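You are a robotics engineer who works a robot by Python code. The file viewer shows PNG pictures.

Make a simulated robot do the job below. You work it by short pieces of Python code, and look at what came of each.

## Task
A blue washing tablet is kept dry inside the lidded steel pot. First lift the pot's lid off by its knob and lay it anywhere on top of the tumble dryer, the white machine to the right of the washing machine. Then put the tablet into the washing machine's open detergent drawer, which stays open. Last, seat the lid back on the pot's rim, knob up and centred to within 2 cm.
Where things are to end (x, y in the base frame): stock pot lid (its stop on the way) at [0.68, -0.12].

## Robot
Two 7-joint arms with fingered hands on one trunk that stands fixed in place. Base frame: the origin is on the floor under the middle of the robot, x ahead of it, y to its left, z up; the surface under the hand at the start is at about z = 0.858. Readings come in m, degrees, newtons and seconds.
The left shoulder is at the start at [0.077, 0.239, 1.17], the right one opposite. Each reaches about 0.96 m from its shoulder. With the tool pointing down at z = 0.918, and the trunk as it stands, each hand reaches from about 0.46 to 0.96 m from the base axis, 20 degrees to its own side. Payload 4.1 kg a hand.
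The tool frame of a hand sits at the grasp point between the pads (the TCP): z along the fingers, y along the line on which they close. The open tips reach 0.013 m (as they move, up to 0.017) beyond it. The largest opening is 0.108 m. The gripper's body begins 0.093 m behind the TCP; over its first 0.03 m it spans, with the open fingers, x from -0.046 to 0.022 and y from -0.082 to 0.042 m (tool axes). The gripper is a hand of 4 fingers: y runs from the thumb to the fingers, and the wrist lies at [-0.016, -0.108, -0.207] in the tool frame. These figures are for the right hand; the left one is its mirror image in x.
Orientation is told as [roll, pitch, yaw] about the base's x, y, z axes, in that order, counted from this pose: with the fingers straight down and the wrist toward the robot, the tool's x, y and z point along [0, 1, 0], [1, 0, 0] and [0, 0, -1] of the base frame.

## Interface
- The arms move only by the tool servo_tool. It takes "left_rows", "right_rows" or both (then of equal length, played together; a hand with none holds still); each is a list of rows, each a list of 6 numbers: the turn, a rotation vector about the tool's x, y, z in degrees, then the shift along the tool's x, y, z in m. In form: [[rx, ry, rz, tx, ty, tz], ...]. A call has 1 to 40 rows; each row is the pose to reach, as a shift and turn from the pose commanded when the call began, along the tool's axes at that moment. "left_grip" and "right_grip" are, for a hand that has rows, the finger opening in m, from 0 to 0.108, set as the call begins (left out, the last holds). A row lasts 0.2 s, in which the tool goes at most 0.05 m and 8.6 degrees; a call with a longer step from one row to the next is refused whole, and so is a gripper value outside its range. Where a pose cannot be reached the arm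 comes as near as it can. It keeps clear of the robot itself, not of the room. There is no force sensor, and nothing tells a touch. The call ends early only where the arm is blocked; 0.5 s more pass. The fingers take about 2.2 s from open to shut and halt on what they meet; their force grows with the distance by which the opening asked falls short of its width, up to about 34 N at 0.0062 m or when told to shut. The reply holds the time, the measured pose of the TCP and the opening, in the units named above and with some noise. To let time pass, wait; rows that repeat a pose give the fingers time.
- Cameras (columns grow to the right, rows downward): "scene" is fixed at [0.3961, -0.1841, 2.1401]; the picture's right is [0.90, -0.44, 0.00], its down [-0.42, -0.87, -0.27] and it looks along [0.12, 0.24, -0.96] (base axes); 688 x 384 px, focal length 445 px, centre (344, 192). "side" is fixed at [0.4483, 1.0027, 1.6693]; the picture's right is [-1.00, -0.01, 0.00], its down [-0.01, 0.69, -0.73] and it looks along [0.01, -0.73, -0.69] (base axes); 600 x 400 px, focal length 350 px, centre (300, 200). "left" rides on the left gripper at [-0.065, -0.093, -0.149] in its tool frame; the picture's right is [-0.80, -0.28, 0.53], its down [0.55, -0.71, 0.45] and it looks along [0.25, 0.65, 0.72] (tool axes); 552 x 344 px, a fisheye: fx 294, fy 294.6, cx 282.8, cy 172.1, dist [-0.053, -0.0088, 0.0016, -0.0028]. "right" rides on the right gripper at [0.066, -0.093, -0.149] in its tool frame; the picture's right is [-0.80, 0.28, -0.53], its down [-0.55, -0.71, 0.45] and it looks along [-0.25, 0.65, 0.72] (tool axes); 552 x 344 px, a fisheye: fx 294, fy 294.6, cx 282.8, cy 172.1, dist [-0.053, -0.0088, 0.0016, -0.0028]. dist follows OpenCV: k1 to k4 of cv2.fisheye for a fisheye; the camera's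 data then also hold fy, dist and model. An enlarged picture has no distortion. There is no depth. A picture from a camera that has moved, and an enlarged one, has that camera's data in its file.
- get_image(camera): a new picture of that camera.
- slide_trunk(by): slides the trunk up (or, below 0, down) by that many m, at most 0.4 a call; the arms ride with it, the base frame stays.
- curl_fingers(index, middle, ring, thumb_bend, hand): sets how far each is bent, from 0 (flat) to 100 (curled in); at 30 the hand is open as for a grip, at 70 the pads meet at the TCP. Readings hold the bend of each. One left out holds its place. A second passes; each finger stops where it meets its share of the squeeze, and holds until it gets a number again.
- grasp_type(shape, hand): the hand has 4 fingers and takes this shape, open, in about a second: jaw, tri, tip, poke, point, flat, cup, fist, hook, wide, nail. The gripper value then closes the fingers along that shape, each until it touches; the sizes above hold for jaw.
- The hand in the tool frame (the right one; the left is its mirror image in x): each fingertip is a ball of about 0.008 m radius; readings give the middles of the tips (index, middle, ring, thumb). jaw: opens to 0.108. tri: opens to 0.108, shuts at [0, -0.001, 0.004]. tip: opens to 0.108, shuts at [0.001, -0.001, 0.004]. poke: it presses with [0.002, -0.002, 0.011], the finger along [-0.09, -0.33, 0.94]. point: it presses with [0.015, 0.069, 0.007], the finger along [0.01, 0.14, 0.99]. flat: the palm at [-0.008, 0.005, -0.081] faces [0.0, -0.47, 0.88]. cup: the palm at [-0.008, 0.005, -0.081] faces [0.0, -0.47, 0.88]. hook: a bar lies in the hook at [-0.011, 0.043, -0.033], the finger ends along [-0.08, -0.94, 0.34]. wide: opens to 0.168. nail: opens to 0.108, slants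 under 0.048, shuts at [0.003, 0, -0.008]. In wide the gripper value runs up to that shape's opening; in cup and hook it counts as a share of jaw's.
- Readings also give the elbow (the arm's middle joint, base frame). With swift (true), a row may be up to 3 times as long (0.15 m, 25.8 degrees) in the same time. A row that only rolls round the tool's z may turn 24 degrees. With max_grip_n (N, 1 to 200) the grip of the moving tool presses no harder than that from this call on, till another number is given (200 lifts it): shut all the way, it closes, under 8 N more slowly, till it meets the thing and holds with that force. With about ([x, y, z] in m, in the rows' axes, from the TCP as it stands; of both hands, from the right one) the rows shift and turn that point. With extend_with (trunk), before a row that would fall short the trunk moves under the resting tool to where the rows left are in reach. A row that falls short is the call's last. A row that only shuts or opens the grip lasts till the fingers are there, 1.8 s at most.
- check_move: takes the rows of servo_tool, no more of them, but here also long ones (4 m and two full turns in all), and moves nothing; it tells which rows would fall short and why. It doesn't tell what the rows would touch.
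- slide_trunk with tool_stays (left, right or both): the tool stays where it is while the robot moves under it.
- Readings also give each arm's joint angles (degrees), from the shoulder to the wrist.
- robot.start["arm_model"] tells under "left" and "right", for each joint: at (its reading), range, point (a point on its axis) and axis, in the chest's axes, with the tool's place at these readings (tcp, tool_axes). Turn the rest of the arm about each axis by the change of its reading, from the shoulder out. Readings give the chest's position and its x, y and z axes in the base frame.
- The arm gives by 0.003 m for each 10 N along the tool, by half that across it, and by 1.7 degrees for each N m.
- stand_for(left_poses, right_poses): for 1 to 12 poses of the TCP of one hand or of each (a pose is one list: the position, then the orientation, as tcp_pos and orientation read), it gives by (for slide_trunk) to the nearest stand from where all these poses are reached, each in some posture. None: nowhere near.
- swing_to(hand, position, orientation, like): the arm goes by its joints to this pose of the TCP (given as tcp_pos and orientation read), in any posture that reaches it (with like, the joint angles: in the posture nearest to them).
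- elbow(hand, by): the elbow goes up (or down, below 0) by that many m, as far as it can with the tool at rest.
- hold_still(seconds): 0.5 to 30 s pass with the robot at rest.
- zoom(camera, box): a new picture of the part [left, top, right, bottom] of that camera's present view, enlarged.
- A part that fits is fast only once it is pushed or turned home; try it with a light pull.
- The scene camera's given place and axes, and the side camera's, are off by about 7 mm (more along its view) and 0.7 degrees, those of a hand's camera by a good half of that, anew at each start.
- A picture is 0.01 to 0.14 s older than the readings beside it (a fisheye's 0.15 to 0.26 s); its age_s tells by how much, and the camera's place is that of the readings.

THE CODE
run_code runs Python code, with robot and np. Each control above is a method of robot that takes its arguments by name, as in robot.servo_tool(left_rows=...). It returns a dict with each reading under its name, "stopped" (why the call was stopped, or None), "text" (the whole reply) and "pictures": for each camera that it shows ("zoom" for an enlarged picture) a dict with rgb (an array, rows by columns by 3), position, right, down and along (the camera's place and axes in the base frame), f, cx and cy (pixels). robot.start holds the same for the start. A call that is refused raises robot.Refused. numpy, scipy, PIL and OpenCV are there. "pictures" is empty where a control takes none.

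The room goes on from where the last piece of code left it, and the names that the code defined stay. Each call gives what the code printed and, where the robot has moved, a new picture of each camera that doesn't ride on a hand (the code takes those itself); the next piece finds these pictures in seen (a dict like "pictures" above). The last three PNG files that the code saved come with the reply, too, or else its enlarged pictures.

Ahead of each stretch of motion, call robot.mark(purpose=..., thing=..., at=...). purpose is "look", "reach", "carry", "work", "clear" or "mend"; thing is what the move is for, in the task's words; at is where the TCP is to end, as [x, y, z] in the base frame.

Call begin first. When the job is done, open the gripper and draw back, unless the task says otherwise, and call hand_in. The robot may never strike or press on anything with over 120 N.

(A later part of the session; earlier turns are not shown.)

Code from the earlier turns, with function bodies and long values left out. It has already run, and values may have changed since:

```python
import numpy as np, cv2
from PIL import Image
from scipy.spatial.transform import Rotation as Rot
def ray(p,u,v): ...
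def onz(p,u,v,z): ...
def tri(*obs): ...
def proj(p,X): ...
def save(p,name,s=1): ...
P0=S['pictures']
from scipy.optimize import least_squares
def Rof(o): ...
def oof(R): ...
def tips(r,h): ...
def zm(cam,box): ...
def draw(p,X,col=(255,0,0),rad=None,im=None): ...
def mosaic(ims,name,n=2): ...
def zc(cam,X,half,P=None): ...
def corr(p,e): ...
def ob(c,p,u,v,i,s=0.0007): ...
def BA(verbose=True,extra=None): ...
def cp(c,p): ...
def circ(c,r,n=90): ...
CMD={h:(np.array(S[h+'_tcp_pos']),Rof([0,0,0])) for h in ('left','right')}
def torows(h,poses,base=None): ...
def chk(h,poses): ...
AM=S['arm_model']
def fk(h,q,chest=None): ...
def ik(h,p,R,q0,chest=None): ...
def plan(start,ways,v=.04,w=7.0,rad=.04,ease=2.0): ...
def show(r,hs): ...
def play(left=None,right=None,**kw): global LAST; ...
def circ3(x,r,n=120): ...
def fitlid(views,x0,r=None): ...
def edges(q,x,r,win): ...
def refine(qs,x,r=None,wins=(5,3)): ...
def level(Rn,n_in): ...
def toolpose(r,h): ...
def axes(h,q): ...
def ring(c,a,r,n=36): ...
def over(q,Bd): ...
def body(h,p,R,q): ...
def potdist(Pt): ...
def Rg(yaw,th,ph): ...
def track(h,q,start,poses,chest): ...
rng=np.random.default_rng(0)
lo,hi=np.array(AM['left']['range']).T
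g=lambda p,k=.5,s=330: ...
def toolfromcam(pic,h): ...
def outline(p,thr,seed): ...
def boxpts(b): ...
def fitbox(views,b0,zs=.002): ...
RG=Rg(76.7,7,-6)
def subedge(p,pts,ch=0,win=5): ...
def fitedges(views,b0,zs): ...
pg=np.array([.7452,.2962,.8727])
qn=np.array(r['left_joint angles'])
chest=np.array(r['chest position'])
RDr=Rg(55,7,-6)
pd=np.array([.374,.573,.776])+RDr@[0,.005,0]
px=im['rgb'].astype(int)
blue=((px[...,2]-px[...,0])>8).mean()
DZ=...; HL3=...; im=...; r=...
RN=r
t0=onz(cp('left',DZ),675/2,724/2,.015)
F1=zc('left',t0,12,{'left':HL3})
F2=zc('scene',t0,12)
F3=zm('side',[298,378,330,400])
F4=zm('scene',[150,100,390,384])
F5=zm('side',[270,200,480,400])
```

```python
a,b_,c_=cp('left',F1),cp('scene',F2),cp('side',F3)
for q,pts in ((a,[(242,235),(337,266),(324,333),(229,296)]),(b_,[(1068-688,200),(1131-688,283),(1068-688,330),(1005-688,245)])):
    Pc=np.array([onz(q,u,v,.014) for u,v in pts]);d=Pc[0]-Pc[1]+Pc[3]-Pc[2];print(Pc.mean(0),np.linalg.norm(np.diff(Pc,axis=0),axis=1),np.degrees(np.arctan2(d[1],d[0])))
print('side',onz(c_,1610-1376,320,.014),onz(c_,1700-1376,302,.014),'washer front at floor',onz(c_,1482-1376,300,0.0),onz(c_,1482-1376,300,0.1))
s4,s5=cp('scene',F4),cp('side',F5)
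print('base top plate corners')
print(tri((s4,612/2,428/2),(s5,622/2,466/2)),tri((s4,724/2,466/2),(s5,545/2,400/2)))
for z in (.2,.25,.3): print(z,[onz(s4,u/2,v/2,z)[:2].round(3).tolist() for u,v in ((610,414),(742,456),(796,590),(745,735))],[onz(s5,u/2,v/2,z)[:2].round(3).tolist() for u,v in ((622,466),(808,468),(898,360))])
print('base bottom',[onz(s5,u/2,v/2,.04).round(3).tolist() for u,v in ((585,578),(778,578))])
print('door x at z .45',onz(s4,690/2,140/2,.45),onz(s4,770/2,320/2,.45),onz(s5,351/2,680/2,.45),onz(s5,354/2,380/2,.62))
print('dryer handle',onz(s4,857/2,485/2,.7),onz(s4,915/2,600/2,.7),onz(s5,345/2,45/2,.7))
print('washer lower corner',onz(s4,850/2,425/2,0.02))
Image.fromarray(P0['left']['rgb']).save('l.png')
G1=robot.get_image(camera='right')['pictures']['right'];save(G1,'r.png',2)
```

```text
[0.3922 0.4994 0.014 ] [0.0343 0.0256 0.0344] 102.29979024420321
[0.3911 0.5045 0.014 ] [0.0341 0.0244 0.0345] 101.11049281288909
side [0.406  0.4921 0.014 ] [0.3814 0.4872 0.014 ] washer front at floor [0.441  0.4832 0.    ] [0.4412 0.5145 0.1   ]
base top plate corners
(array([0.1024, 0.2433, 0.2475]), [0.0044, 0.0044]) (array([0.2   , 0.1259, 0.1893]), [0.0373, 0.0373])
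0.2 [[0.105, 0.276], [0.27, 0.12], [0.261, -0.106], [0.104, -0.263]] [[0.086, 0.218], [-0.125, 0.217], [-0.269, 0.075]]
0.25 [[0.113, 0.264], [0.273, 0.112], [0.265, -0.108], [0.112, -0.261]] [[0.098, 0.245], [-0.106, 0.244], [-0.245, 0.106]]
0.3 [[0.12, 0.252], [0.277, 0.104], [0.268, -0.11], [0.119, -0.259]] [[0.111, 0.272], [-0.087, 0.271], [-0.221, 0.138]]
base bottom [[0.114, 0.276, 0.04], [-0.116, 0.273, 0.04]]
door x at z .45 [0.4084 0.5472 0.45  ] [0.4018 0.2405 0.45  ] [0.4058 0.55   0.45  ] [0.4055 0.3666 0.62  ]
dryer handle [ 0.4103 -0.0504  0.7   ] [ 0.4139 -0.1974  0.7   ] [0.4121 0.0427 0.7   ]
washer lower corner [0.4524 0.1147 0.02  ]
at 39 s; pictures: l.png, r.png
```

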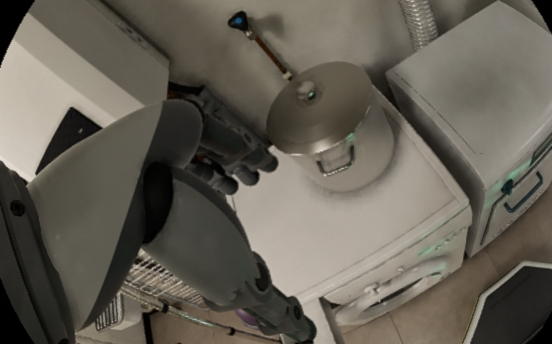

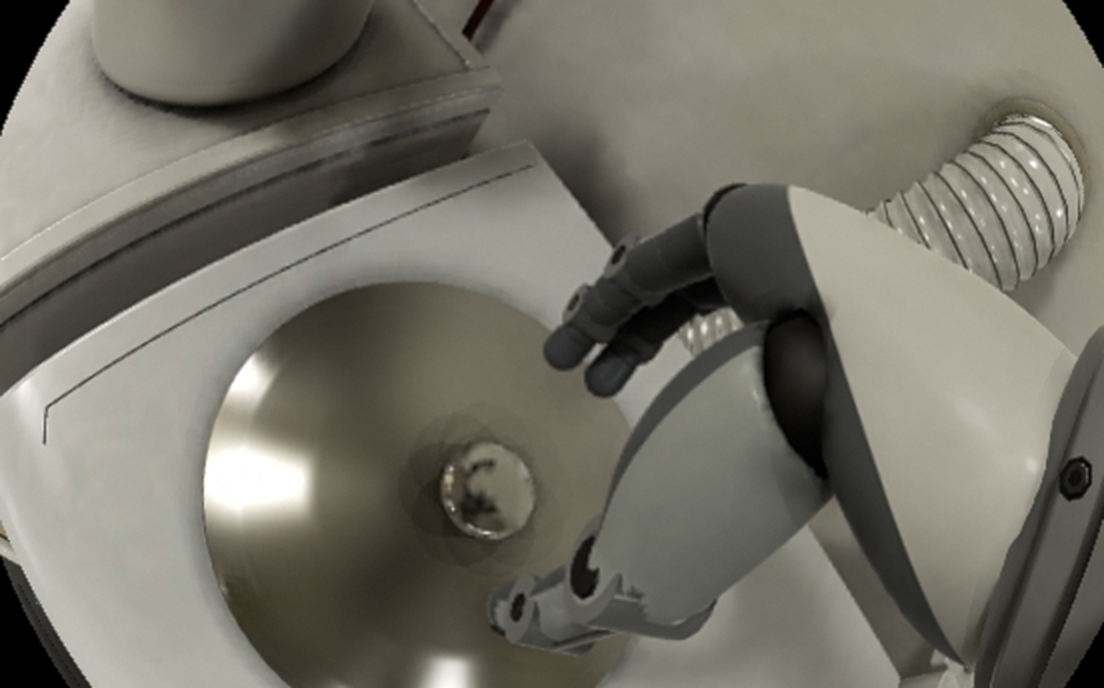

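```python
TF=np.array([.391,.502,.0])
def boxd(P,lo_,hi_):
    d=np.maximum(np.array(lo_)-P,P-np.array(hi_));return np.linalg.norm(np.maximum(d,0),axis=1)+np.minimum(d.max(1),0)
def obst(P):
    rr=np.hypot(P[:,1]-.385,P[:,2]-.46)-.205;dx=.40-P[:,0]
    door=np.hypot(np.maximum(rr,0),np.maximum(dx,0))+np.minimum(np.maximum(rr,dx),0)
    oc=np.max([abs(P[:,0])-.28,abs(P[:,1])-.28,(abs(P[:,0])+abs(P[:,1])-.395)/1.414],0);dz=P[:,2]-.255
    base=np.hypot(np.maximum(oc,0),np.maximum(dz,0))+np.minimum(np.maximum(oc,dz),0)
    return {'washer':boxd(P,[.441,.1,0],[.95,.68,.865]),'door':door,'drawer':boxd(P,[.265,.485,.74],[.45,.66,.83]),'base':base,'dryer':boxd(P,[.40,-.57,0],[.92,.06,.865])}
HAND=np.array([[x,y,z] for x in(-.022,.048) for y,z in((.044,-.085),(.044,-.05),(-.056,-.05),(-.06,-.09),(-.082,-.123),(.0,-.14))]+[[x,y,z] for x in(-.018,.012) for y,z in((.065,-.035),(.045,0.008),(-.045,.008))])
def arm(h,q,chest,p=None,R=None):
    p_,R_,P=fk(h,q,chest)
    if p is None: p,R=p_,R_
    Bd=body(h,p,R,q);A=axes(h,q);pts=list(Bd.values());rad=[np.zeros(len(v)) for v in pts]
    Hn=HAND*[1 if h=='left' else -1,1,1];pts.append(p+Hn@R.T);rad.append(np.zeros(len(Hn)))
    t=np.linspace(0,1,8)[:,None]
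    pts.append(P[1]+(P[3]-P[1])*t);rad.append(np.full(8,.075))
    pts.append(P[3]+A[3]*np.array([[-.05],[.05]]));rad.append(np.full(2,.07))
    pts.append(P[3]+(P[5]-P[3])*t*.5);rad.append(np.full(8,.065))
    return np.vstack(pts),np.concatenate(rad)
def clear(h,q,chest,p=None,R=None):
    P,rad=arm(h,q,chest,p,R);return {k:int((v-rad).min()*1000) for k,v in obst(P).items()}
chest=np.array(RN['chest position']);chl=chest-[0,0,.4]
RF=Rg(101.7,0,-25);pf=TF+[0,0,.013];print(oof(RF),pf+RF@[.016,-.108,-.207])
sols=[]
for k in range(70):
    q,e=ik('left',pf,RF,rng.uniform(lo,hi),chl)
    if e<.5 and not any(np.abs(q-s).max()<12 for s in sols): sols.append(q)
for q in sorted(sols,key=lambda q:(q[5]>0,q[2])): print(q.round(0),fk('left',q,chl)[2][3].round(2),clear('left',q,chl,pf,RF))
print(RN['left_joint angles'],RN['right_joint angles'],RN['right_elbow'])
qr=np.array(RN['right_joint angles']);pr,Rr=toolpose(RN,'right')
for dz in (.1,.2,.3,.4,.45):
    qr,e=ik('right',pr,Rr,qr,chest-[0,0,dz]);print(dz,qr.round(0),round(e,1),fk('right',qr,chest-[0,0,dz])[2][3].round(2),clear('right',qr,chest-[0,0,dz]))
```

```text
[-25.    0.  101.7] [0.313  0.3756 0.1938]
[  43.   35. -147.   70.   27.  -55. -127.] [0.32 0.42 0.53] {'washer': 20, 'door': -14, 'drawer': 106, 'base': 150, 'dryer': 255}
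[  37.   40. -133.   69.   21.  -59. -137.] [0.28 0.45 0.52] {'washer': 20, 'door': 9, 'drawer': 102, 'base': 142, 'dryer': 274}
[  19.   44.  -96.   66.    6.  -64. -159.] [0.19 0.48 0.49] {'washer': 20, 'door': 51, 'drawer': 134, 'base': 122, 'dryer': 277}
[   9.   41.  -75.   64.   -4.  -64. -172.] [0.14 0.47 0.47] {'washer': 20, 'door': 51, 'drawer': 165, 'base': 115, 'dryer': 282}
[ -1.  32. -48.  60. -19. -60. 172.] [0.08 0.42 0.43] {'washer': 20, 'door': 51, 'drawer': 201, 'base': 89, 'dryer': 285}
[ -4.  27. -36.  58. -26. -57. 165.] [0.07 0.4  0.42] {'washer': 20, 'door': 51, 'drawer': 214, 'base': 69, 'dryer': 281}
[ -6.  21. -24.  57. -34. -54. 158.] [0.06 0.36 0.41] {'washer': 20, 'door': 51, 'drawer': 224, 'base': 51, 'dryer': 275}
[ -7.  12.  -7.  55. -45. -48. 149.] [0.05 0.32 0.4 ] {'washer': 20, 'door': 51, 'drawer': 233, 'base': 25, 'dryer': 267}
[ -4.  -1.  20.  53. -62. -37. 137.] [0.07 0.25 0.39] {'washer': 20, 'door': 51, 'drawer': 238, 'base': 1, 'dryer': 255}
[  0.  -6.  36.  52. -72. -30. 132.] [0.1  0.22 0.39] {'washer': 20, 'door': 51, 'drawer': 238, 'base': -1, 'dryer': 228}
[  4. -10.  50.  52. -82. -24. 130.] [0.12 0.19 0.39] {'washer': 20, 'door': 51, 'drawer': 237, 'base': 2, 'dryer': 194}
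[  9. -13.  63.  52. -91. -18. 129.] [0.14 0.18 0.4 ] {'washer': 20, 'door': 51, 'drawer': 236, 'base': 5, 'dryer': 166}
[ 39. -11. 117.  60. -19.  -2.  12.] [0.29 0.17 0.46] {'washer': 20, 'door': -3, 'drawer': 222, 'base': 82, 'dryer': 71}
[ 42.  -9. 124.  68.  15. -10. -27.] [0.31 0.18 0.47] {'washer': 20, 'door': -17, 'drawer': 217, 'base': 91, 'dryer': 74}
[ 49.  -0. 147.  72.  37. -23. -68.] [0.35 0.22 0.5 ] {'washer': -2, 'door': -43, 'drawer': 201, 'base': 122, 'dryer': 79}
[  47.   26. -147.   55. -134.   47.   36.] [0.35 0.36 0.53] {'washer': 0, 'door': -40, 'drawer': 133, 'base': 155, 'dryer': 188}
[  44.   33. -132.   57. -144.   52.   29.] [0.33 0.4  0.53] {'washer': 10, 'door': -30, 'drawer': 117, 'base': 154, 'dryer': 235}
[  36.   40. -109.   59. -156.   58.   17.] [0.29 0.44 0.52] {'washer': 20, 'door': 2, 'drawer': 106, 'base': 154, 'dryer': 275}
[  29.   43.  -93.   61. -164.   61.    8.] [0.25 0.46 0.51] {'washer': 20, 'door': 1, 'drawer': 111, 'base': 154, 'dryer': 281}
[ -1.  33. -27.  68. 164.  61. -32.] [0.09 0.44 0.44] {'washer': 20, 'door': 10, 'drawer': 194, 'base': 98, 'dryer': 276}
[ -7.  20.  -2.  70. 152.  54. -50.] [0.05 0.37 0.41] {'washer': 20, 'door': 34, 'drawer': 224, 'base': 52, 'dryer': 274}
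[ -7.   5.  23.  72. 143.  43. -70.] [0.05 0.28 0.39] {'washer': 20, 'door': 51, 'drawer': 237, 'base': 14, 'dryer': 274}
[ 40. -10. 124.  54. -55.   6.  43.] [0.3  0.18 0.46] {'washer': 20, 'door': -6, 'drawer': 219, 'base': 85, 'dryer': 81}
[ 44.  -5. 142.  52. -81.  14.  55.] [0.32 0.2  0.47] {'washer': 20, 'door': -20, 'drawer': 211, 'base': 101, 'dryer': 85}
[89.5, 116.4, -123.1, 117.4, -125.4, 44.4, -85.2] [76.6, 56.1, -70.9, 111.7, 65.6, -65.2, 51.9] [0.3994, -0.4607, 1.1921]
0.1 [ 85.  57. -66. 109.  77. -72.  48.] 0.0 [ 0.4  -0.45  1.14] {'washer': 215, 'door': 491, 'drawer': 641, 'base': 760, 'dryer': 108}
0.2 [ 94.  57. -62. 103.  86. -79.  43.] 0.0 [ 0.4  -0.44  1.09] {'washer': 215, 'door': 491, 'drawer': 641, 'base': 663, 'dryer': 108}
0.3 [103.  55. -59.  91.  93. -87.  38.] 0.0 [ 0.4  -0.41  1.04] {'washer': 215, 'door': 491, 'drawer': 641, 'base': 566, 'dryer': 65}
0.4 [113.  49. -58.  74.  96. -95.  30.] 0.0 [ 0.39 -0.36  1.  ] {'washer': 215, 'door': 491, 'drawer': 641, 'base': 470, 'dryer': 21}
0.45 [119.  45. -58.  62.  96. -99.  24.] 0.0 [ 0.39 -0.32  0.97] {'washer': 215, 'door': 491, 'drawer': 641, 'base': 422, 'dryer': 2}
at 39 s; pictures: none, as the robot has not moved
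```

```python
DZT=.37;chl=chest-[0,0,DZT]
RF=Rg(99,0,-25)
qf,e=ik('left',pf,RF,np.array([-4,27,-36,58,-26,-57,160.]),chl);print(qf.round(0),e,clear('left',qf,chl))
for nm,R_,q0 in (('A',Rg(11.7,0,0),[-4,27,-36,58,-10,-30,90.]),('A+',Rg(11.7,0,0),[20,35,-70,58,-150,30,-90.])):
    q,e=ik('left',pf,R_,np.array(q0),chl);print(nm,q.round(0),round(e,1),clear('left',q,chl))
# retract pose (trunk low), then same joints with trunk high
best=[]
for pr_ in ([.19,.60,.25],[.19,.62,.33],[.17,.66,.42],[.15,.70,.52]):
    Rr_=Rg(75,0,-12)
    path=plan((pf,RF),[(pf+[-.02,0,.05],RF),(pr_,Rr_)],v=.04,ease=0)
    tr=track('left',qf,None,path,chl);q=tr[-1][0]
    cl=[clear('left',t[0],chl) for t in tr];cs=[clear('left',q,chest-[0,0,d]) for d in np.linspace(0,DZT,10)]
    print(pr_,q.round(0),round(max(t[1] for t in tr),1),fk('left',q,chl)[2][3].round(2),'path',{k:min(c[k] for c in cl) for k in cl[0]},'slide',{k:min(c[k] for c in cs) for k in cs[0]})
    best.append(q)
qn=np.array(RN['left_joint angles'])
for st in ([.377,.577,.851],[.33,.6,.95],[.2,.66,.92]):
  q0=track('left',qn,None,plan(CMD['left'],[(st,RDr)],ease=0),chest)[-1][0]
  for q in best[1:]:
    ts=np.linspace(0,1,21);Q=[q0+(q-q0)*t for t in ts];Pp=np.array([fk('left',x_,chest)[0] for x_ in Q]);d=Pp[-1]-Pp[0];u=np.clip((Pp-Pp[0])@d/(d@d),0,1)
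    cl=[clear('left',x_,chest) for x_ in Q[1:]]
    print(st,q0.round(0),Pp[-1].round(2),'dev',np.linalg.norm(Pp-Pp[0]-np.outer(u,d),axis=1).max().round(2),'sink',(min(Pp[0,2],Pp[-1,2])-Pp[:,2].min()).round(2),'ymax',Pp[:,1].max().round(2),{k:min(c[k] for c in cl) for k in ('washer','drawer')})
```

```text
[ -1.  25. -38.  48. -30. -50. 169.] 0.004454731139533875 {'washer': 23, 'door': 51, 'drawer': 204, 'base': 77, 'dryer': 291}
A [ -5.  29. -23.  47. -24.  -2.  68.] 0.0 {'washer': -17, 'door': 79, 'drawer': 201, 'base': 129, 'dryer': 303}
A+ [   4.   44.  -41.   50. -164.    4. -129.] 0.0 {'washer': -17, 'door': 65, 'drawer': 144, 'base': 176, 'dryer': 300}
[0.19, 0.6, 0.25] [-46.  67. -26. 109. -20. -50. 150.] 0.0 [-0.11  0.57  0.7 ] path {'washer': 37, 'door': 17, 'drawer': 208, 'base': 76, 'dryer': 294} slide {'washer': 220, 'door': 186, 'drawer': 51, 'base': 232, 'dryer': 314}
[0.19, 0.62, 0.33] [-59.  75. -12. 119. -15. -50. 149.] 0.0 [-0.11  0.58  0.78] path {'washer': 38, 'door': 17, 'drawer': 209, 'base': 77, 'dryer': 294} slide {'washer': 220, 'door': 186, 'drawer': 51, 'base': 298, 'dryer': 316}
[0.17, 0.66, 0.42] [-66.  50.  21. 128.  12. -52. 101.] 0.0 [-0.23  0.49  0.73] path {'washer': 37, 'door': 14, 'drawer': 156, 'base': 77, 'dryer': 294} slide {'washer': 241, 'door': 206, 'drawer': 71, 'base': 360, 'dryer': 317}
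[0.15, 0.7, 0.52] [-66.  44.  45. 133.  36. -62.  78.] 0.0 [-0.24  0.47  0.72] path {'washer': 38, 'door': 14, 'drawer': 100, 'base': 77, 'dryer': 294} slide {'washer': 267, 'door': 249, 'drawer': 91, 'base': 400, 'dryer': 317}
[0.377, 0.577, 0.851] [  89.  116. -123.  117. -125.   44.  -85.] [0.19 0.62 0.7 ] dev 0.2 sink 0.0 ymax 0.62 {'washer': -28, 'drawer': -44}
[0.377, 0.577, 0.851] [  89.  116. -123.  117. -125.   44.  -85.] [0.17 0.66 0.79] dev 0.34 sink 0.01 ymax 0.66 {'washer': -44, 'drawer': -41}
[0.377, 0.577, 0.851] [  89.  116. -123.  117. -125.   44.  -85.] [0.15 0.7  0.89] dev 0.41 sink 0.0 ymax 0.7 {'washer': -22, 'drawer': 2}
[0.33, 0.6, 0.95] [  89.  134. -109.  120. -108.   53. -111.] [0.19 0.62 0.7 ] dev 0.24 sink 0.0 ymax 0.62 {'washer': -32, 'drawer': -40}
[0.33, 0.6, 0.95] [  89.  134. -109.  120. -108.   53. -111.] [0.17 0.66 0.79] dev 0.36 sink 0.0 ymax 0.66 {'washer': -33, 'drawer': -43}
[0.33, 0.6, 0.95] [  89.  134. -109.  120. -108.   53. -111.] [0.15 0.7  0.89] dev 0.42 sink 0.01 ymax 0.7 {'washer': 36, 'drawer': 35}
[0.2, 0.66, 0.92] [  71.  147. -115.  115.  -95.   27. -136.] [0.19 0.62 0.7 ] dev 0.26 sink 0.0 ymax 0.66 {'washer': 1, 'drawer': -44}
[0.2, 0.66, 0.92] [  71.  147. -115.  115.  -95.   27. -136.] [0.17 0.66 0.79] dev 0.4 sink 0.01 ymax 0.66 {'washer': -48, 'drawer': -44}
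[0.2, 0.66, 0.92] [  71.  147. -115.  115.  -95.   27. -136.] [0.15 0.7  0.89] dev 0.46 sink 0.02 ymax 0.7 {'washer': 16, 'drawer': 19}
at 39 s; pictures: none, as the robot has not moved
```

```python
q=cp('left',P0['left'])
def ringx(x,y,z,r,n=60):
    t=np.linspace(0,2*np.pi,n,endpoint=False);return np.stack([x+0*t,y+r*np.cos(t),z+r*np.sin(t)],1)
im=cv2.resize(g(P0['left'],.8,270)[230:344,310:490],None,fx=6,fy=6,interpolation=cv2.INTER_CUBIC)
for P_,col in ((ringx(.405,.385,.46,.175),(255,0,0)),(ringx(.445,.385,.46,.195),(0,255,0)),(np.array([[.447,y,0] for y in np.linspace(.11,.66,30)]),(0,0,255))):
    for u,v in proj(q,P_): cv2.circle(im,(int((u-310+.5)*6),int((v-230+.5)*6)),2,col,-1)
save(im,'m1.png')
for dz in (.37,.45,.55,.65):
    ch=chest-[0,0,dz]
    for ph in (-25,-35):
        R_=Rg(100,0,ph);out=[]
        for j5 in (-160,-150,-140,-125):
            def f(x):
                q_=np.insert(x,4,j5);a,b2,_=fk('left',q_,ch);return np.concatenate([(a-pf)*1000,Rot.from_matrix(b2@R_.T).as_rotvec()*300])
            s=least_squares(f,[40,50,-110,70,60,10.]);q_=np.insert(s.x,4,j5);c_=clear('left',q_,ch)
            print(dz,ph,q_.round(0),round(s.cost,1),fk('left',q_,ch)[2][3].round(2),[c_[k] for k in ('washer','door','drawer','base')])
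```

```text
0.37 -25 [  31.   36. -104.   50. -160.   54.   13.] 0.0 [0.27 0.42 0.52] [22, 5, 109, 153]
0.37 -25 [  36.   32. -121.   48. -150.   50.   21.] 0.0 [0.29 0.4  0.53] [22, -2, 114, 153]
0.37 -25 [  40.   27. -136.   46. -140.   46.   28.] 0.0 [0.31 0.37 0.53] [22, -13, 126, 153]
0.37 -25 [  43.   19. -158.   43. -125.   39.   36.] 0.0 [0.33 0.33 0.52] [22, -11, 146, 154]
0.37 -35 [  34.   29. -122.   46. -160.   55.   36.] 0.0 [0.28 0.38 0.51] [23, 13, 130, 130]
0.37 -35 [  37.   24. -137.   44. -150.   52.   42.] 0.0 [0.29 0.36 0.51] [23, 6, 140, 131]
0.37 -35 [  39.   19. -151.   42. -140.   49.   48.] 0.0 [0.3  0.33 0.5 ] [23, 7, 153, 129]
0.37 -35 [  40.   12. -170.   40. -125.   43.   54.] 0.0 [0.3 0.3 0.5] [23, 21, 172, 116]
0.45 -25 [  37.   49. -104.   75. -160.   65.   15.] 0.0 [0.28 0.49 0.51] [22, 6, 111, 153]
0.45 -25 [  47.   41. -127.   72. -150.   60.   29.] 0.0 [0.34 0.44 0.52] [-2, -43, 112, 153]
0.45 -25 [  54.   31. -148.   70. -140.   52.   42.] 0.0 [0.38 0.38 0.52] [-29, -70, 136, 155]
0.45 -25 [  57.   11. -179.   68. -125.   37.   63.] 0.0 [0.39 0.26 0.5 ] [-24, -65, 190, 149]
0.45 -35 [  44.   40. -126.   72. -160.   67.   40.] 0.0 [0.32 0.44 0.5 ] [11, -29, 125, 131]
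0.45 -35 [  50.   31. -144.   70. -150.   62.   52.] 0.0 [0.36 0.38 0.5 ] [-12, -53, 143, 133]
0.45 -35 [  53.   20. -161.   68. -140.   55.   64.] 0.0 [0.37 0.32 0.49] [-15, -56, 170, 136]
0.45 -35 [  52.    4. -187.   66. -125.   43.   79.] 0.0 [0.36 0.23 0.46] [-5, -46, 206, 108]
0.55 -25 [  39.   63.  -97.   97. -160.   76.    9.] 0.0 [0.26 0.55 0.48] [22, 3, 149, 153]
0.55 -25 [  59.   52. -131.   94. -150.   68.   31.] 0.0 [0.36 0.48 0.51] [-23, -64, 134, 154]
0.55 -25 [  69.   30. -160.   92. -140.   54.   57.] 0.0 [0.43 0.35 0.5 ] [-76, -117, 179, 159]
0.55 -25 [  68.   -1. -191.   88. -125.   32.   82.] 202.8 [0.42 0.18 0.44] [-64, -105, 241, 116]
0.55 -35 [  54.   51. -128.   96. -160.   76.   41.] 0.0 [0.34 0.48 0.48] [-10, -51, 148, 131]
0.55 -35 [  63.   36. -150.   93. -150.   69.   59.] 0.0 [0.4  0.4  0.48] [-57, -98, 174, 135]
0.55 -35 [  67.   16. -173.   91. -140.   57.   81.] 0.0 [0.43 0.28 0.46] [-61, -102, 220, 138]
0.55 -35 [  56.  -16. -212.   88. -125.   33.  111.] 111.4 [0.34 0.11 0.37] [-6, -16, 249, 33]
0.65 -25 [  24.   75.  -69.  115. -160.   86.   -7.] 0.0 [0.18 0.59 0.42] [22, 4, 220, 154]
0.65 -25 [  66.   66. -126.  112. -150.   76.   23.] 0.0 [0.33 0.53 0.49] [4, -36, 159, 153]
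0.65 -25 [  83.   26. -170.  109. -140.   53.   67.] 15.4 [0.46 0.31 0.48] [-101, -142, 210, 163]
0.65 -25 [  84.   13. -178.  103. -125.   41.   67.] 792.8 [0.47 0.23 0.46] [-101, -141, 267, 154]
0.65 -35 [  62.   64. -125.  114. -160.   83.   34.] 0.0 [0.33 0.53 0.47] [5, -35, 183, 130]
0.65 -35 [  76.   41. -156.  111. -150.   73.   63.] 0.0 [0.43 0.4  0.47] [-81, -122, 204, 136]
0.65 -35 [  76.    2. -186.  109. -140.   53.  102.] 39.7 [0.44 0.18 0.39] [-85, -105, 288, 105]
0.65 -35 [  73.  -10. -195.  103. -125.   41.  101.] 936.9 [0.41 0.11 0.36] [-64, -26, 291, 54]
at 39 s; pictures: m1.png
```

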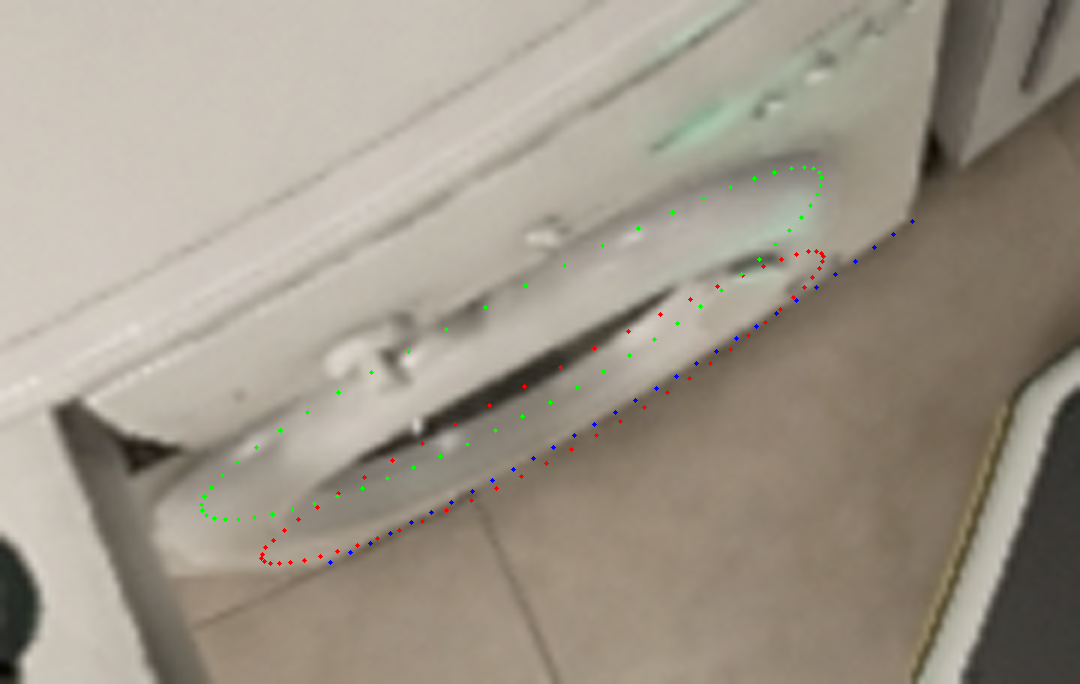

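```python
def family(p,R,ch,j3s,q0):
    out=[]
    for j3 in j3s:
        def f(x):
            q_=np.insert(x,2,j3);a,b2,_=fk('left',q_,ch);return np.concatenate([(a-p)*1000,Rot.from_matrix(b2@R.T).as_rotvec()*300])
        s=least_squares(f,np.delete(q0,2));q0=np.insert(s.x,2,j3);out.append((q0,s.cost))
    return out
for dz in (.37,.43,.5,.6):
    ch=chest-[0,0,dz]
    for yaw in (12,25):
        R_=Rg(yaw,0,0);p_=TF+R_@[0,-.035,0]+[0,0,.013]
        for q_,cs in family(p_,R_,ch,(-110,-85,-60,-35,-10),np.array([40,50,-110,70,-140,25,-100.])):
            c_=clear('left',q_,ch);print(dz,yaw,q_.round(0),round(cs,1),fk('left',q_,ch)[2][3].round(2),[c_[k] for k in ('door','drawer','base')])
```

```text
0.37 12 [  29.   48. -110.   66. -213.   37.  -27.] 0.0 [0.24 0.49 0.56] [48, 72, 180]
0.37 12 [  18.   51.  -85.   66. -214.   28.  -46.] 0.0 [0.18 0.51 0.55] [61, 94, 180]
0.37 12 [   7.   50.  -60.   65. -207.   19.  -71.] 0.0 [0.13 0.51 0.54] [56, 130, 180]
0.37 12 [  -2.   44.  -35.   57. -172.    6. -126.] 0.0 [0.08 0.49 0.51] [88, 163, 173]
0.37 12 [ -10.   26.  -10.   46.  -66.    6. -261.] 0.0 [0.03 0.4  0.46] [114, 215, 119]
0.37 25 [  30.   46. -110.   66. -198.   41.  -28.] 0.0 [0.25 0.48 0.56] [37, 72, 180]
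0.37 25 [  19.   50.  -85.   67. -200.   35.  -48.] 0.0 [0.19 0.51 0.55] [47, 93, 173]
0.37 25 [   7.   49.  -60.   66. -198.   29.  -70.] 0.0 [0.13 0.51 0.53] [47, 130, 170]
0.37 25 [  -3.   43.  -35.   64. -189.   22.  -99.] 0.0 [0.08 0.49 0.51] [60, 168, 154]
0.37 25 [ -10.   32.  -10.   58. -166.   14. -146.] 0.0 [0.03 0.44 0.47] [109, 202, 125]
0.43 12 [  33.   58. -110.   82. -208.   41.  -35.] 0.0 [0.24 0.53 0.56] [43, 75, 180]
0.43 12 [  19.   61.  -85.   82. -205.   33.  -54.] 0.0 [0.18 0.55 0.55] [58, 105, 180]
0.43 12 [   6.   59.  -60.   80. -195.   24.  -79.] 0.0 [0.12 0.55 0.53] [57, 142, 180]
0.43 12 [  -7.   53.  -35.   74. -173.   16. -119.] 0.0 [0.06 0.53 0.49] [80, 182, 180]
0.43 12 [ -15.   38.  -10.   66. -129.   14. -187.] 0.0 [-0.    0.47  0.44] [110, 221, 147]
0.43 25 [  35.   56. -110.   83. -195.   47.  -34.] 0.0 [0.25 0.52 0.55] [31, 76, 178]
0.43 25 [  21.   59.  -85.   83. -194.   41.  -53.] 0.0 [0.19 0.55 0.54] [47, 106, 172]
0.43 25 [   6.   58.  -60.   82. -190.   35.  -74.] 0.0 [0.12 0.55 0.52] [47, 143, 170]
0.43 25 [  -6.   51.  -35.   80. -182.   30. -101.] 0.0 [0.06 0.53 0.48] [61, 185, 167]
0.43 25 [ -15.   38.  -10.   76. -167.   25. -139.] 0.0 [-0.    0.47  0.44] [104, 221, 131]
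0.5 12 [  38.   68. -110.   97. -203.   43.  -42.] 0.0 [0.24 0.57 0.55] [47, 94, 180]
0.5 12 [  22.   71.  -85.   96. -197.   36.  -60.] 0.0 [0.17 0.59 0.54] [57, 117, 180]
0.5 12 [   6.   69.  -60.   94. -188.   30.  -82.] 0.0 [0.11 0.59 0.51] [57, 157, 180]
0.5 12 [  -9.   62.  -35.   90. -171.   24. -114.] 0.0 [0.05 0.57 0.48] [74, 201, 180]
0.5 12 [ -20.   47.  -10.   84. -146.   24. -161.] 0.0 [-0.02  0.51  0.42] [119, 240, 164]
0.5 25 [  39.   65. -110.   97. -191.   50.  -39.] 0.0 [0.25 0.56 0.54] [34, 96, 176]
0.5 25 [  23.   69.  -85.   97. -188.   46.  -57.] 0.0 [0.18 0.58 0.53] [46, 123, 171]
0.5 25 [   6.   67.  -60.   96. -184.   41.  -76.] 0.0 [0.12 0.58 0.5 ] [48, 164, 170]
0.5 25 [  -9.   60.  -35.   94. -177.   38.  -99.] 0.0 [0.05 0.56 0.47] [60, 205, 171]
0.5 25 [ -19.   45.  -10.   91. -166.   35. -133.] 0.0 [-0.02  0.5   0.41] [96, 241, 143]
0.6 12 [  45.   82. -110.  113. -195.   43.  -52.] 0.0 [0.21 0.6  0.54] [59, 111, 180]
0.6 12 [  27.   84.  -85.  112. -188.   38.  -67.] 0.0 [0.16 0.61 0.52] [56, 130, 180]
0.6 12 [   8.   83.  -60.  110. -179.   35.  -83.] 0.0 [0.11 0.62 0.5 ] [57, 166, 180]
0.6 12 [ -10.   77.  -35.  107. -167.   32. -105.] 0.0 [0.05 0.61 0.47] [66, 226, 180]
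0.6 12 [ -24.   62.  -10.  103. -150.   33. -140.] 0.0 [-0.02  0.57  0.4 ] [105, 273, 180]
0.6 25 [  47.   79. -110.  114. -185.   52.  -48.] 0.0 [0.23 0.59 0.53] [47, 120, 173]
0.6 25 [  28.   82.  -85.  114. -181.   49.  -62.] 0.0 [0.17 0.61 0.51] [46, 138, 170]
0.6 25 [   9.   81.  -60.  113. -176.   47.  -76.] 0.0 [0.12 0.61 0.49] [48, 176, 170]
0.6 25 [  -9.   74.  -35.  111. -170.   46.  -94.] 0.0 [0.06 0.6  0.45] [56, 237, 171]
0.6 25 [ -23.   59.  -10.  108. -162.   46. -122.] 0.0 [-0.02  0.56  0.38] [85, 277, 168]
at 39 s; pictures: none, as the robot has not moved
```

```python
def fkb(h,Q,chest):
    m=AM[h];n=len(Q);Rt=np.tile(np.eye(3),(n,1,1));t=np.zeros((n,3));pts=[];axs=[]
    for i in range(7):
        a=np.array(m['axis'][i]);a/=np.linalg.norm(a);p=np.array(m['point'][i]);pts.append(Rt@p+t);axs.append(Rt@a)
        Kx=np.array([[0,-a[2],a[1]],[a[2],0,-a[0]],[-a[1],a[0],0]]);th=np.radians(Q[:,i]-m['at'][i])[:,None,None]
        Ri=np.eye(3)+np.sin(th)*Kx+(1-np.cos(th))*(Kx@Kx);t=t+np.einsum('nij,nj->ni',Rt,p-Ri@p);Rt=Rt@Ri
    return chest+Rt@np.array(m['tcp'])+t,Rt@np.array(m['tool_axes']).T,chest+np.stack(pts,1),np.stack(axs,1)
def swingeval(q0,q1,chest):
    Q=q0+(q1-q0)*np.linspace(0,1,25)[:,None];p,R,P,A=fkb('left',Q,chest)
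    d=p[-1]-p[0];u=np.clip((p-p[0])@d/(d@d),0,1);dev=np.linalg.norm(p-p[0]-np.outer(u,d),axis=1).max();sink=min(p[0,2],p[-1,2])-p[:,2].min()
    sp=[(p,.08),(p+R@np.array([0,0,-.08]),.075),(p+R@np.array([-.065,-.093,-.155]),.025),(P[:,5],.06),(P[:,5]+A[:,5]*.07,.05),((P[:,5]+P[:,3])/2,.09),(P[:,3],.09)]
    C=np.vstack([s for s,_ in sp]);rad=np.concatenate([np.full(len(Q),r_) for _,r_ in sp])
    cl=min((boxd(C,[.441,.1,0],[.95,.68,.865])-rad).min(),(boxd(C,[.265,.485,.74],[.45,.66,.83])-rad).min())
    xe=max(s[-1,0]+r_ for s,r_ in sp);return dev,sink,cl,xe,p[-1],R[-1],P[-1],(C[:,1]+rad).max(),(C[:,1]-rad).min()
DZT=.40;chl=chest-[0,0,DZT]
RA=Rg(16,0,0);pa=TF+RA@[0,-.035,0]+[0,0,.013]
qa,e=ik('left',pa,RA,np.array([12,55,-70,74,-22,-28,112.]),chl);print(qa.round(0),e,fk('left',qa,chl)[2][3],clear('left',qa,chl))
from scipy.optimize import minimize
def bestswing(q0,x0=None):
    def cost(q1):
        dev,sink,cl,xe,p,R,P,ymax,ymin=swingeval(q0,q1,chest)
        h_=lambda v:max(v,0)**2
        return 4e3*(h_(dev-.15)+h_(sink-.02)+h_(.09-cl)+h_(xe-.21)+h_(ymax-.9)+h_(.3-ymin)+h_(.55-p[2]))+2e-5*np.sum((q1-qa)**2)+1e-2*(h_(q1[5]+20)+h_(q1[3]-120)+h_(-45-q1[0])+h_(q1[1]-88))
    res=[minimize(cost,(qa+[-25,20,10,30,0,0,0] if x0 is None else x0)+rng.normal(0,12,7),method='L-BFGS-B',options={'eps':1e-2,'maxiter':80}) for _ in range(4)]
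    return min(res,key=lambda s:s.fun)
for st in ([.377,.577,.97],[.33,.60,1.0],[.28,.63,.98]):
    q0=track('left',qn,None,plan(CMD['left'],[(st,RDr)],ease=0,v=.02),chest)[-1][0]
    s=bestswing(q0);ev=swingeval(q0,s.x,chest)
    print(st,q0.round(0),'->',s.x.round(0),round(s.fun,2),np.round(ev[:4],3),ev[4].round(2),oof(ev[5]).round(0),'elbow',ev[6][3].round(2),np.round(ev[7:],2))
```

```text
[ -4.  47. -53.  58. -59. -16. 137.] 0.040003280503085645 [0.0616 0.5054 0.4937] {'washer': 16, 'door': 110, 'drawer': 179, 'base': 169, 'dryer': 302}
[0.377, 0.577, 0.97] [  95.  127. -108.  119. -108.   60. -106.] -> [-44. 102. -51. 137.  31.  -1.  28.] 26.87 [0.154 0.002 0.024 0.14 ] [0.02 0.37 0.73] [-32.  20. -41.] elbow [0.03 0.62 1.24] [0.71 0.29]
[0.33, 0.6, 1.0] [  92.  137. -102.  119. -102.   60. -117.] -> [ -47.  111.  -57.   84. -104.  -16.  208.] 9.96 [0.154 0.    0.058 0.154] [-0.06  0.79  0.76] [24. 29. 24.] elbow [0.06 0.61 1.28] [0.91 0.47]
[0.28, 0.63, 0.98] [  87.  144. -105.  118. -100.   52. -126.] -> [-39.  67. -34.  93. -33.  -9. 132.] 161.59 [ 0.216  0.    -0.094  0.253] [0.17 0.52 0.55] [-14.  16.  31.] elbow [-0.09  0.57  1.05] [0.72 0.41]
at 39 s; pictures: none, as the robot has not moved
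```

```python
LO=np.array([-45,20,-110,40,-90,-95,10.]);HI=np.array([70,92,40,128,110,-22,155.])
def swcost(q0,q1,dv=.16):
    dev,sink,cl,xe,p,R,P,ymax,ymin=swingeval(q0,q1,chest);h_=lambda v:max(v,0)**2
    return 4e3*(h_(dev-dv)+h_(sink-.02)+h_(.08-cl)+h_(xe-.21)+h_(ymax-1.0)+h_(.3-ymin)+h_(.55-p[2]))+1e-5*np.sum((q1-qa)**2)
def bestswing(q0,n=2500,k=4,cost=swcost):
    C=rng.uniform(LO,HI,(n,7));v=[cost(q0,c_) for c_ in C]
    res=[minimize(lambda x_:cost(q0,x_),C[i],method='L-BFGS-B',bounds=list(zip(LO,HI)),options={'eps':1e-2,'maxiter':60}) for i in np.argsort(v)[:k]]
    return min(res,key=lambda s:s.fun)
import time;t_=time.time()
for st,Rs_ in (([.377,.577,.97],RDr),([.36,.60,1.05],Rg(45,-20,0)),([.33,.62,1.0],Rg(40,-10,0)),([.42,.56,1.08],Rg(30,-25,0))):
    tr=track('left',qn,None,plan(CMD['left'],[(st,Rs_)],ease=0,v=.02,w=4),chest);q0=tr[-1][0]
    s=bestswing(q0);ev=swingeval(q0,s.x,chest)
    print(st,q0.round(0),round(tr[-1][1],1),'->',s.x.round(0),round(s.fun,2),np.round(ev[:4],3),ev[4].round(2),oof(ev[5]).round(0),'elbow',ev[6][3].round(2),np.round(ev[7:],2),round(time.time()-t_))
```

```text
[0.377, 0.577, 0.97] [  95.  127. -108.  119. -108.   60. -106.] 0.0 -> [-45.  92. -12.  72.  99. -38. 138.] 35.03 [0.237 0.    0.028 0.214] [0.13 0.92 0.75] [-14.  28. 159.] elbow [0.   0.62 1.19] [1.   0.44] 7
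[0.36, 0.6, 1.05] [  94.  140.  -97.  135. -131.   60. -106.] 0.0 -> [-28.  92. -77.  40. -90. -92. 155.] 5.71 [0.185 0.007 0.054 0.218] [0.14 0.91 0.88] [ 74.  -2. -45.] elbow [0.01 0.62 1.17] [1.   0.43] 15
[0.33, 0.62, 1.0] [  87.  142. -102.  126. -119.   45. -121.] 0.0 -> [-37.  92. -65.  53. -71. -95. 155.] 3.96 [0.183 0.016 0.059 0.214] [0.13 0.92 0.91] [ 82. -21. -32.] elbow [-0.01  0.62  1.18] [1.   0.45] 22
[0.42, 0.56, 1.08] [  97.  136.  -96.  134. -130.   51. -113.] 0.0 -> [  9.  92. -84.  62. 110. -27. 129.] 16.52 [0.207 0.    0.045 0.225] [0.14 0.94 0.7 ] [-13.  19. 149.] elbow [0.1  0.62 1.16] [1.02 0.4 ] 30
at 39 s; pictures: none, as the robot has not moved
```

```python
LO=np.array([-30,20,-120,50,-60,-95,10.]);HI=np.array([90,92,30,128,120,-20,150.])
def swcost2(q0,q1,dv=.15):
    dev,sink,cl,xe,p,R,P,ymax,ymin=swingeval(q0,q1,chest);h_=lambda v:max(v,0)**2
    return 4e3*(h_(dev-dv)+h_(sink-.02)+h_(.09-cl)+h_(p[0]-.45)+h_(ymax-.9)+h_(.3-ymin)+h_(.55-p[2]))+2e-5*np.sum((q1-qa)**2)
t_=time.time()
for st,Rs_ in (([.377,.577,1.0],RDr),([.36,.60,1.05],Rg(45,-20,0)),([.36,.60,1.05],Rg(20,-25,0)),([.40,.58,1.12],Rg(20,-35,0))):
    tr=track('left',qn,None,plan(CMD['left'],[(st,Rs_)],ease=0,v=.02,w=4),chest);q0=tr[-1][0]
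    s=bestswing(q0,cost=swcost2);ev=swingeval(q0,s.x,chest)
    print(st,q0.round(0),round(tr[-1][1],1),'->',s.x.round(0),round(s.fun,2),np.round(ev[:4],3),ev[4].round(2),oof(ev[5]).round(0),'elbow',ev[6][3].round(2),np.round(ev[7:],2),round(time.time()-t_))
for nm,ways in (('a',[([.36,.58,.9],RDr),([.14,.66,.88],Rg(55,7,0)),([.12,.62,.62],Rg(40,7,0))]),('b',[([.36,.58,.9],RDr),([.17,.60,.88],Rg(70,15,0)),([.17,.58,.62],Rg(70,20,0))])):
    path=plan(CMD['left'],ways,v=.04,ease=0);print(nm,len(path),chk('left',path)[:330])
```

```text
[0.377, 0.577, 1.0] [  96.  129. -104.  119. -105.   64. -109.] 0.0 -> [ 90.  92.  -6.  98. 103. -88. 128.] 2.4 [0.151 0.    0.071 0.531] [0.45 0.38 1.63] [-88.  21.  29.] elbow [0.19 0.58 1.33] [0.69 0.3 ] 10
[0.36, 0.6, 1.05] [  94.  140.  -97.  135. -131.   60. -106.] 0.0 -> [ 90.  92.  -8.  76. 120. -68.  65.] 1.53 [0.16  0.    0.123 0.533] [0.45 0.44 1.69] [-85. -23.  12.] elbow [0.2  0.58 1.33] [0.69 0.3 ] 16
[0.36, 0.6, 1.05] [  75.  146.  -96.  127. -120.   14. -130.] 0.0 -> [ 76.  92. -18.  95. -22. -20. 135.] 0.28 [0.153 0.    0.123 0.531] [0.45 0.41 1.78] [-159.  -62.  133.] elbow [0.2  0.58 1.3 ] [0.69 0.3 ] 27
[0.4, 0.58, 1.12] [  87.  146.  -91.  130. -127.   24. -123.] 0.0 -> [ 70.  92. -17.  86. -58. -35. 143.] 0.2 [0.15 0.   0.18 0.53] [0.45 0.51 1.77] [-169.  -47.  173.] elbow [0.2  0.59 1.29] [0.69 0.33] 36
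a 14 left hand would fall short: row 11, 12, 13, 14 (row 11: joint 3, 5 at its end (1 is at the shoulder); short by 0.02 m and 1.0 degrees; another posture of the arm reaches the last pose; with extend_with the robot looks for a place from which the rows are in reach)
left fingertips at the last pose, as now bent (base frame): [[0.12
b 13 every row is in reach
left fingertips at the last pose, as now bent (base frame): [[0.178, 0.578, 0.618], [0.16, 0.585, 0.619], [0.147, 0.593, 0.68], [0.164, 0.563, 0.624]]
at 39 s; pictures: scene, side
```

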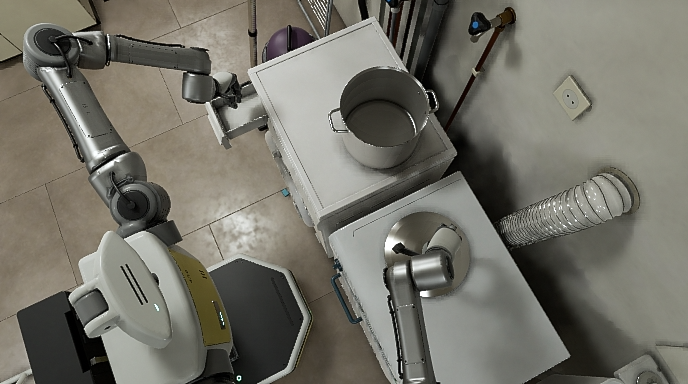

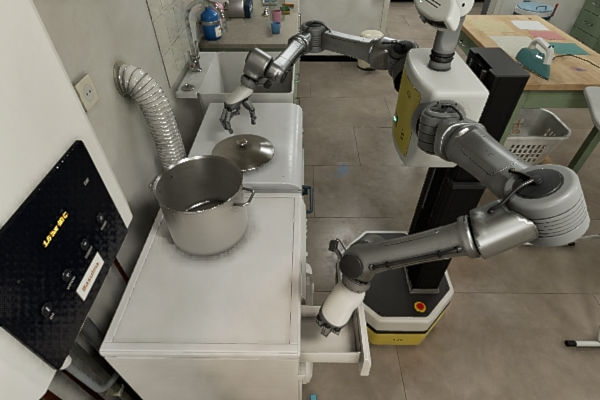

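```python
def ftrack(h,q,poses,chest):
    lo_,hi_=np.array(AM[h]['range']).T;q=np.array(q,float);out=[]
    for p,R in poses:
        for it in range(8):
            a,b2,P,A=[v[0] for v in fkb(h,q[None],chest)]
            e=np.r_[p-a,.3*Rot.from_matrix(R@b2.T).as_rotvec()]
            if np.linalg.norm(e)<3e-4: break
            J=np.vstack([np.cross(A,a-P).T,.3*A.T]);m=np.minimum(q-lo_,hi_-q);w=np.clip(m/25,.02,1)
            dq=w*(J.T@np.linalg.solve((J*w)@J.T+1e-4*np.eye(6),e));q=np.clip(q+np.clip(np.degrees(dq),-12,12),lo_,hi_)
        out.append((q.copy(),np.linalg.norm(e)*1000))
    return out
LO=np.array([-50,20,-90,40,-70,-70,30.]);HI=np.array([40,90,20,125,70,-18,150.])
def swcost3(q0,q1,dv=.14):
    dev,sink,cl,xe,p,R,P,ymax,ymin=swingeval(q0,q1,chest);h_=lambda v:max(v,0)**2
    return 4e3*(h_(dev-dv)+h_(sink-.02)+h_(.09-cl)+h_(xe-.20)+h_(ymax-.95)+h_(.33-ymin)+h_(.52-p[2]))+4e-5*np.sum((q1-qa)**2)
t_=time.time();CAND=[]
for st,Rs_ in (([.10,.66,.80],Rg(55,0,0)),([.05,.70,.72],Rg(70,0,0)),([.05,.62,.66],Rg(70,10,0)),([.0,.66,.75],Rg(70,-10,0)),([.1,.75,.88],Rg(55,-15,0)),([.1,.62,.68],Rg(75,20,0))):
    path=plan(CMD['left'],[([.36,.58,.9],RDr),([.15,.62,.89],Rs_),(st,Rs_)],v=.03,w=6,ease=0)
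    tr=ftrack('left',qn,path,chest);q0=tr[-1][0]
    s=bestswing(q0,n=800,k=3,cost=swcost3);ev=swingeval(q0,s.x,chest)
    print(st,q0.round(0),round(max(t[1] for t in tr),1),'->',s.x.round(0),round(s.fun,2),np.round(ev[:4],3),ev[4].round(2),oof(ev[5]).round(0),'elbow',ev[6][3].round(2),np.round(ev[7:],2),round(time.time()-t_))
    print('    ',chk('left',path)[:200].split('\n')[0]);CAND.append((st,Rs_,q0,s.x))
```

```text
[0.1, 0.66, 0.8] [  80.  147. -139.  120. -159.   24.  -87.] 0.2 -> [-40.  66. -83.  64. -57. -25. 136.] 0.21 [ 0.14   0.004  0.085 -0.026] [-0.34  0.61  0.54] [28. 48. 17.] elbow [-0.12  0.56  1.05] [0.83 0.43] 6
     every row is in reach
[0.05, 0.7, 0.72] [  96.  147. -147.  109. -164.   28.  -78.] 114.0 -> [-32.  70. -69.  57. -57. -18. 136.] 0.33 [0.14  0.    0.082 0.022] [-0.16  0.75  0.52] [35. 34. 21.] elbow [-0.07  0.58  1.05] [0.93 0.45] 12
     left hand would fall short: row 15, 16 (row 15: joint 2, 3 at its end (1 is at the shoulder); short by 0.032 m and 0.0 degrees; another posture of the arm reaches the last pose; with extend_with the r
[0.05, 0.62, 0.66] [ 101.  147. -147.  113. -158.   32.  -83.] 214.5 -> [-25.  75. -68.  65. -59. -18. 134.] 23.14 [0.14  0.    0.014 0.086] [-0.03  0.74  0.52] [29. 28. 10.] elbow [-0.03  0.6   1.07] [0.89 0.45] 16
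     left hand would fall short: row 15, 16, 17, 18 (row 15: joint 3, 5 at its end (1 is at the shoulder); short by 0.013 m and 0.0 degrees; another posture of the arm reaches the last pose; with extend_wi
[0.0, 0.66, 0.75] [  91.  147. -147.  123. -164.   35.  -78.] 141.0 -> [-40.  68. -69.  62. -57. -18. 136.] 3.32 [ 0.14   0.003  0.062 -0.017] [-0.26  0.66  0.52] [29. 41. 22.] elbow [-0.11  0.57  1.06] [0.84 0.44] 22
     left hand would fall short: row 10, 11, 12, 13, 14, 15, 16 (row 10: joint 2, 5 at its end (1 is at the shoulder); short by 0.011 m and 0.0 degrees; another posture of the arm reaches the last pose; wi
[0.1, 0.75, 0.88] [  77.  147. -129.  116. -164.   17.  -84.] 79.5 -> [-34.  76. -75.  61. -36. -18. 135.] 4.36 [0.14  0.    0.057 0.031] [-0.21  0.78  0.58] [42. 32. 40.] elbow [-0.06  0.59  1.09] [0.91 0.43] 27
     left hand would fall short: row 8, 9, 10, 11, 12, 13, 14 (row 8: joint 2, 5 at its end (1 is at the shoulder); short by 0.006 m and 1.0 degrees; another posture of the arm reaches the last pose; with 
[0.1, 0.62, 0.68] [  17.  106.  -97.  112. -164.   24.  -28.] 4.7 -> [-22.  84. -70.  68. -65. -18. 135.] 0.28 [0.036 0.    0.083 0.125] [0.02 0.8  0.58] [34. 28.  4.] elbow [0.   0.61 1.11] [0.88 0.52] 30
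     every row is in reach
at 39 s; pictures: scene, side
```

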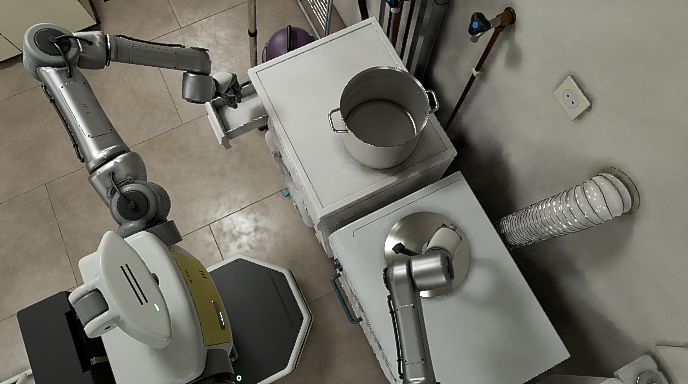

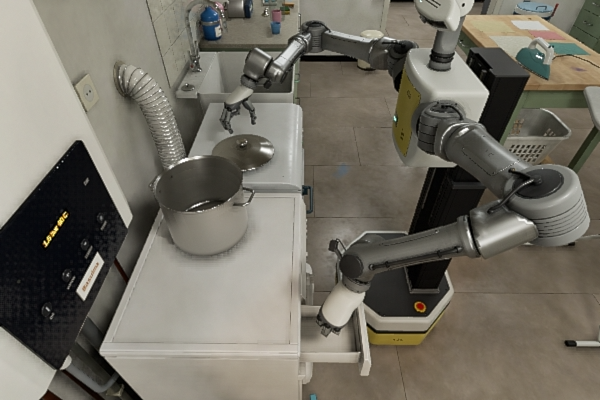

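```python
RS=Rg(75,20,0)
path=plan(CMD['left'],[([.36,.58,.905],RDr),([.13,.62,.895],RS),([.09,.62,.68],RS)],v=.04,w=6,rad=.05,ease=2)
print(len(path),chk('left',path).split('\n')[0])
tr=ftrack('left',qn,path,chest)
for (p_,R_),(q_,e_) in zip(path,tr): print(p_.round(3),q_.round(0),round(e_,1),[clear('left',q_,chest,p_,R_)[k] for k in ('washer','drawer')])
if chk('left',path).startswith('every'):
    robot.mark(purpose='mend',thing='blue washing tablet, fallen on the floor',at=[float(v) for v in pa])
    r=play(left=path);print(r['left_elbow'])
    HL4=robot.get_image(camera='left')['pictures']['left'];save(HL4,'l.png',2)
```

```text
15 every row is in reach
[0.374 0.578 0.86 ] [  90.  117. -122.  117. -124.   45.  -87.] 0.1 [26, 15]
[0.364 0.579 0.887] [  91.  122. -119.  119. -120.   48.  -94.] 0.0 [37, 42]
[0.338 0.584 0.904] [  91.  128. -117.  121. -116.   51. -100.] 0.0 [68, 58]
[0.3   0.59  0.902] [  89.  133. -117.  121. -113.   51. -103.] 0.0 [105, 55]
[0.262 0.597 0.901] [  86.  138. -116.  122. -110.   51. -106.] 0.0 [144, 52]
[0.223 0.604 0.899] [  83.  142. -116.  121. -107.   50. -110.] 0.0 [182, 51]
[0.185 0.611 0.897] [  79.  146. -117.  121. -103.   48. -113.] 0.0 [220, 68]
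[0.151 0.616 0.89 ] [  73.  147. -118.  119. -100.   45. -116.] 0.0 [255, 93]
[0.129 0.619 0.869] [  74.  147. -123.  118. -101.   42. -116.] 0.0 [276, 109]
[0.119 0.62  0.834] [  81.  146. -131.  116. -107.   40. -114.] 0.0 [284, 114]
[0.111 0.62  0.795] [  88.  146. -140.  113. -113.   39. -111.] 0.0 [278, 117]
[0.104 0.62  0.757] [  97.  147. -147.  110. -118.   39. -111.] 17.7 [274, 123]
[0.097 0.62  0.718] [ 102.  147. -147.  107. -122.   38. -109.] 97.2 [274, 114]
[0.092 0.62  0.69 ] [ 106.  147. -147.  106. -125.   37. -108.] 150.8 [276, 107]
[0.09 0.62 0.68] [ 107.  147. -147.  105. -126.   36. -108.] 167.9 [277, 107]
t 44.8 stopped None chest [0.0023, 0.0008, 1.1739]
left [0.0893, 0.6192, 0.6808] [0.1, 20.2, 75.1] open 0.0068 bend [72.0, 72.0, 95.0, 60.0] q [-36.7, 104.3, -60.3, 109.0, -29.8, -23.3, -168.0] cmd [0.09 0.62 0.68] [ 0. 20. 75.]
[0.0427, 0.6149, 1.2461]
at 45 s; pictures: scene, side, l.png
```

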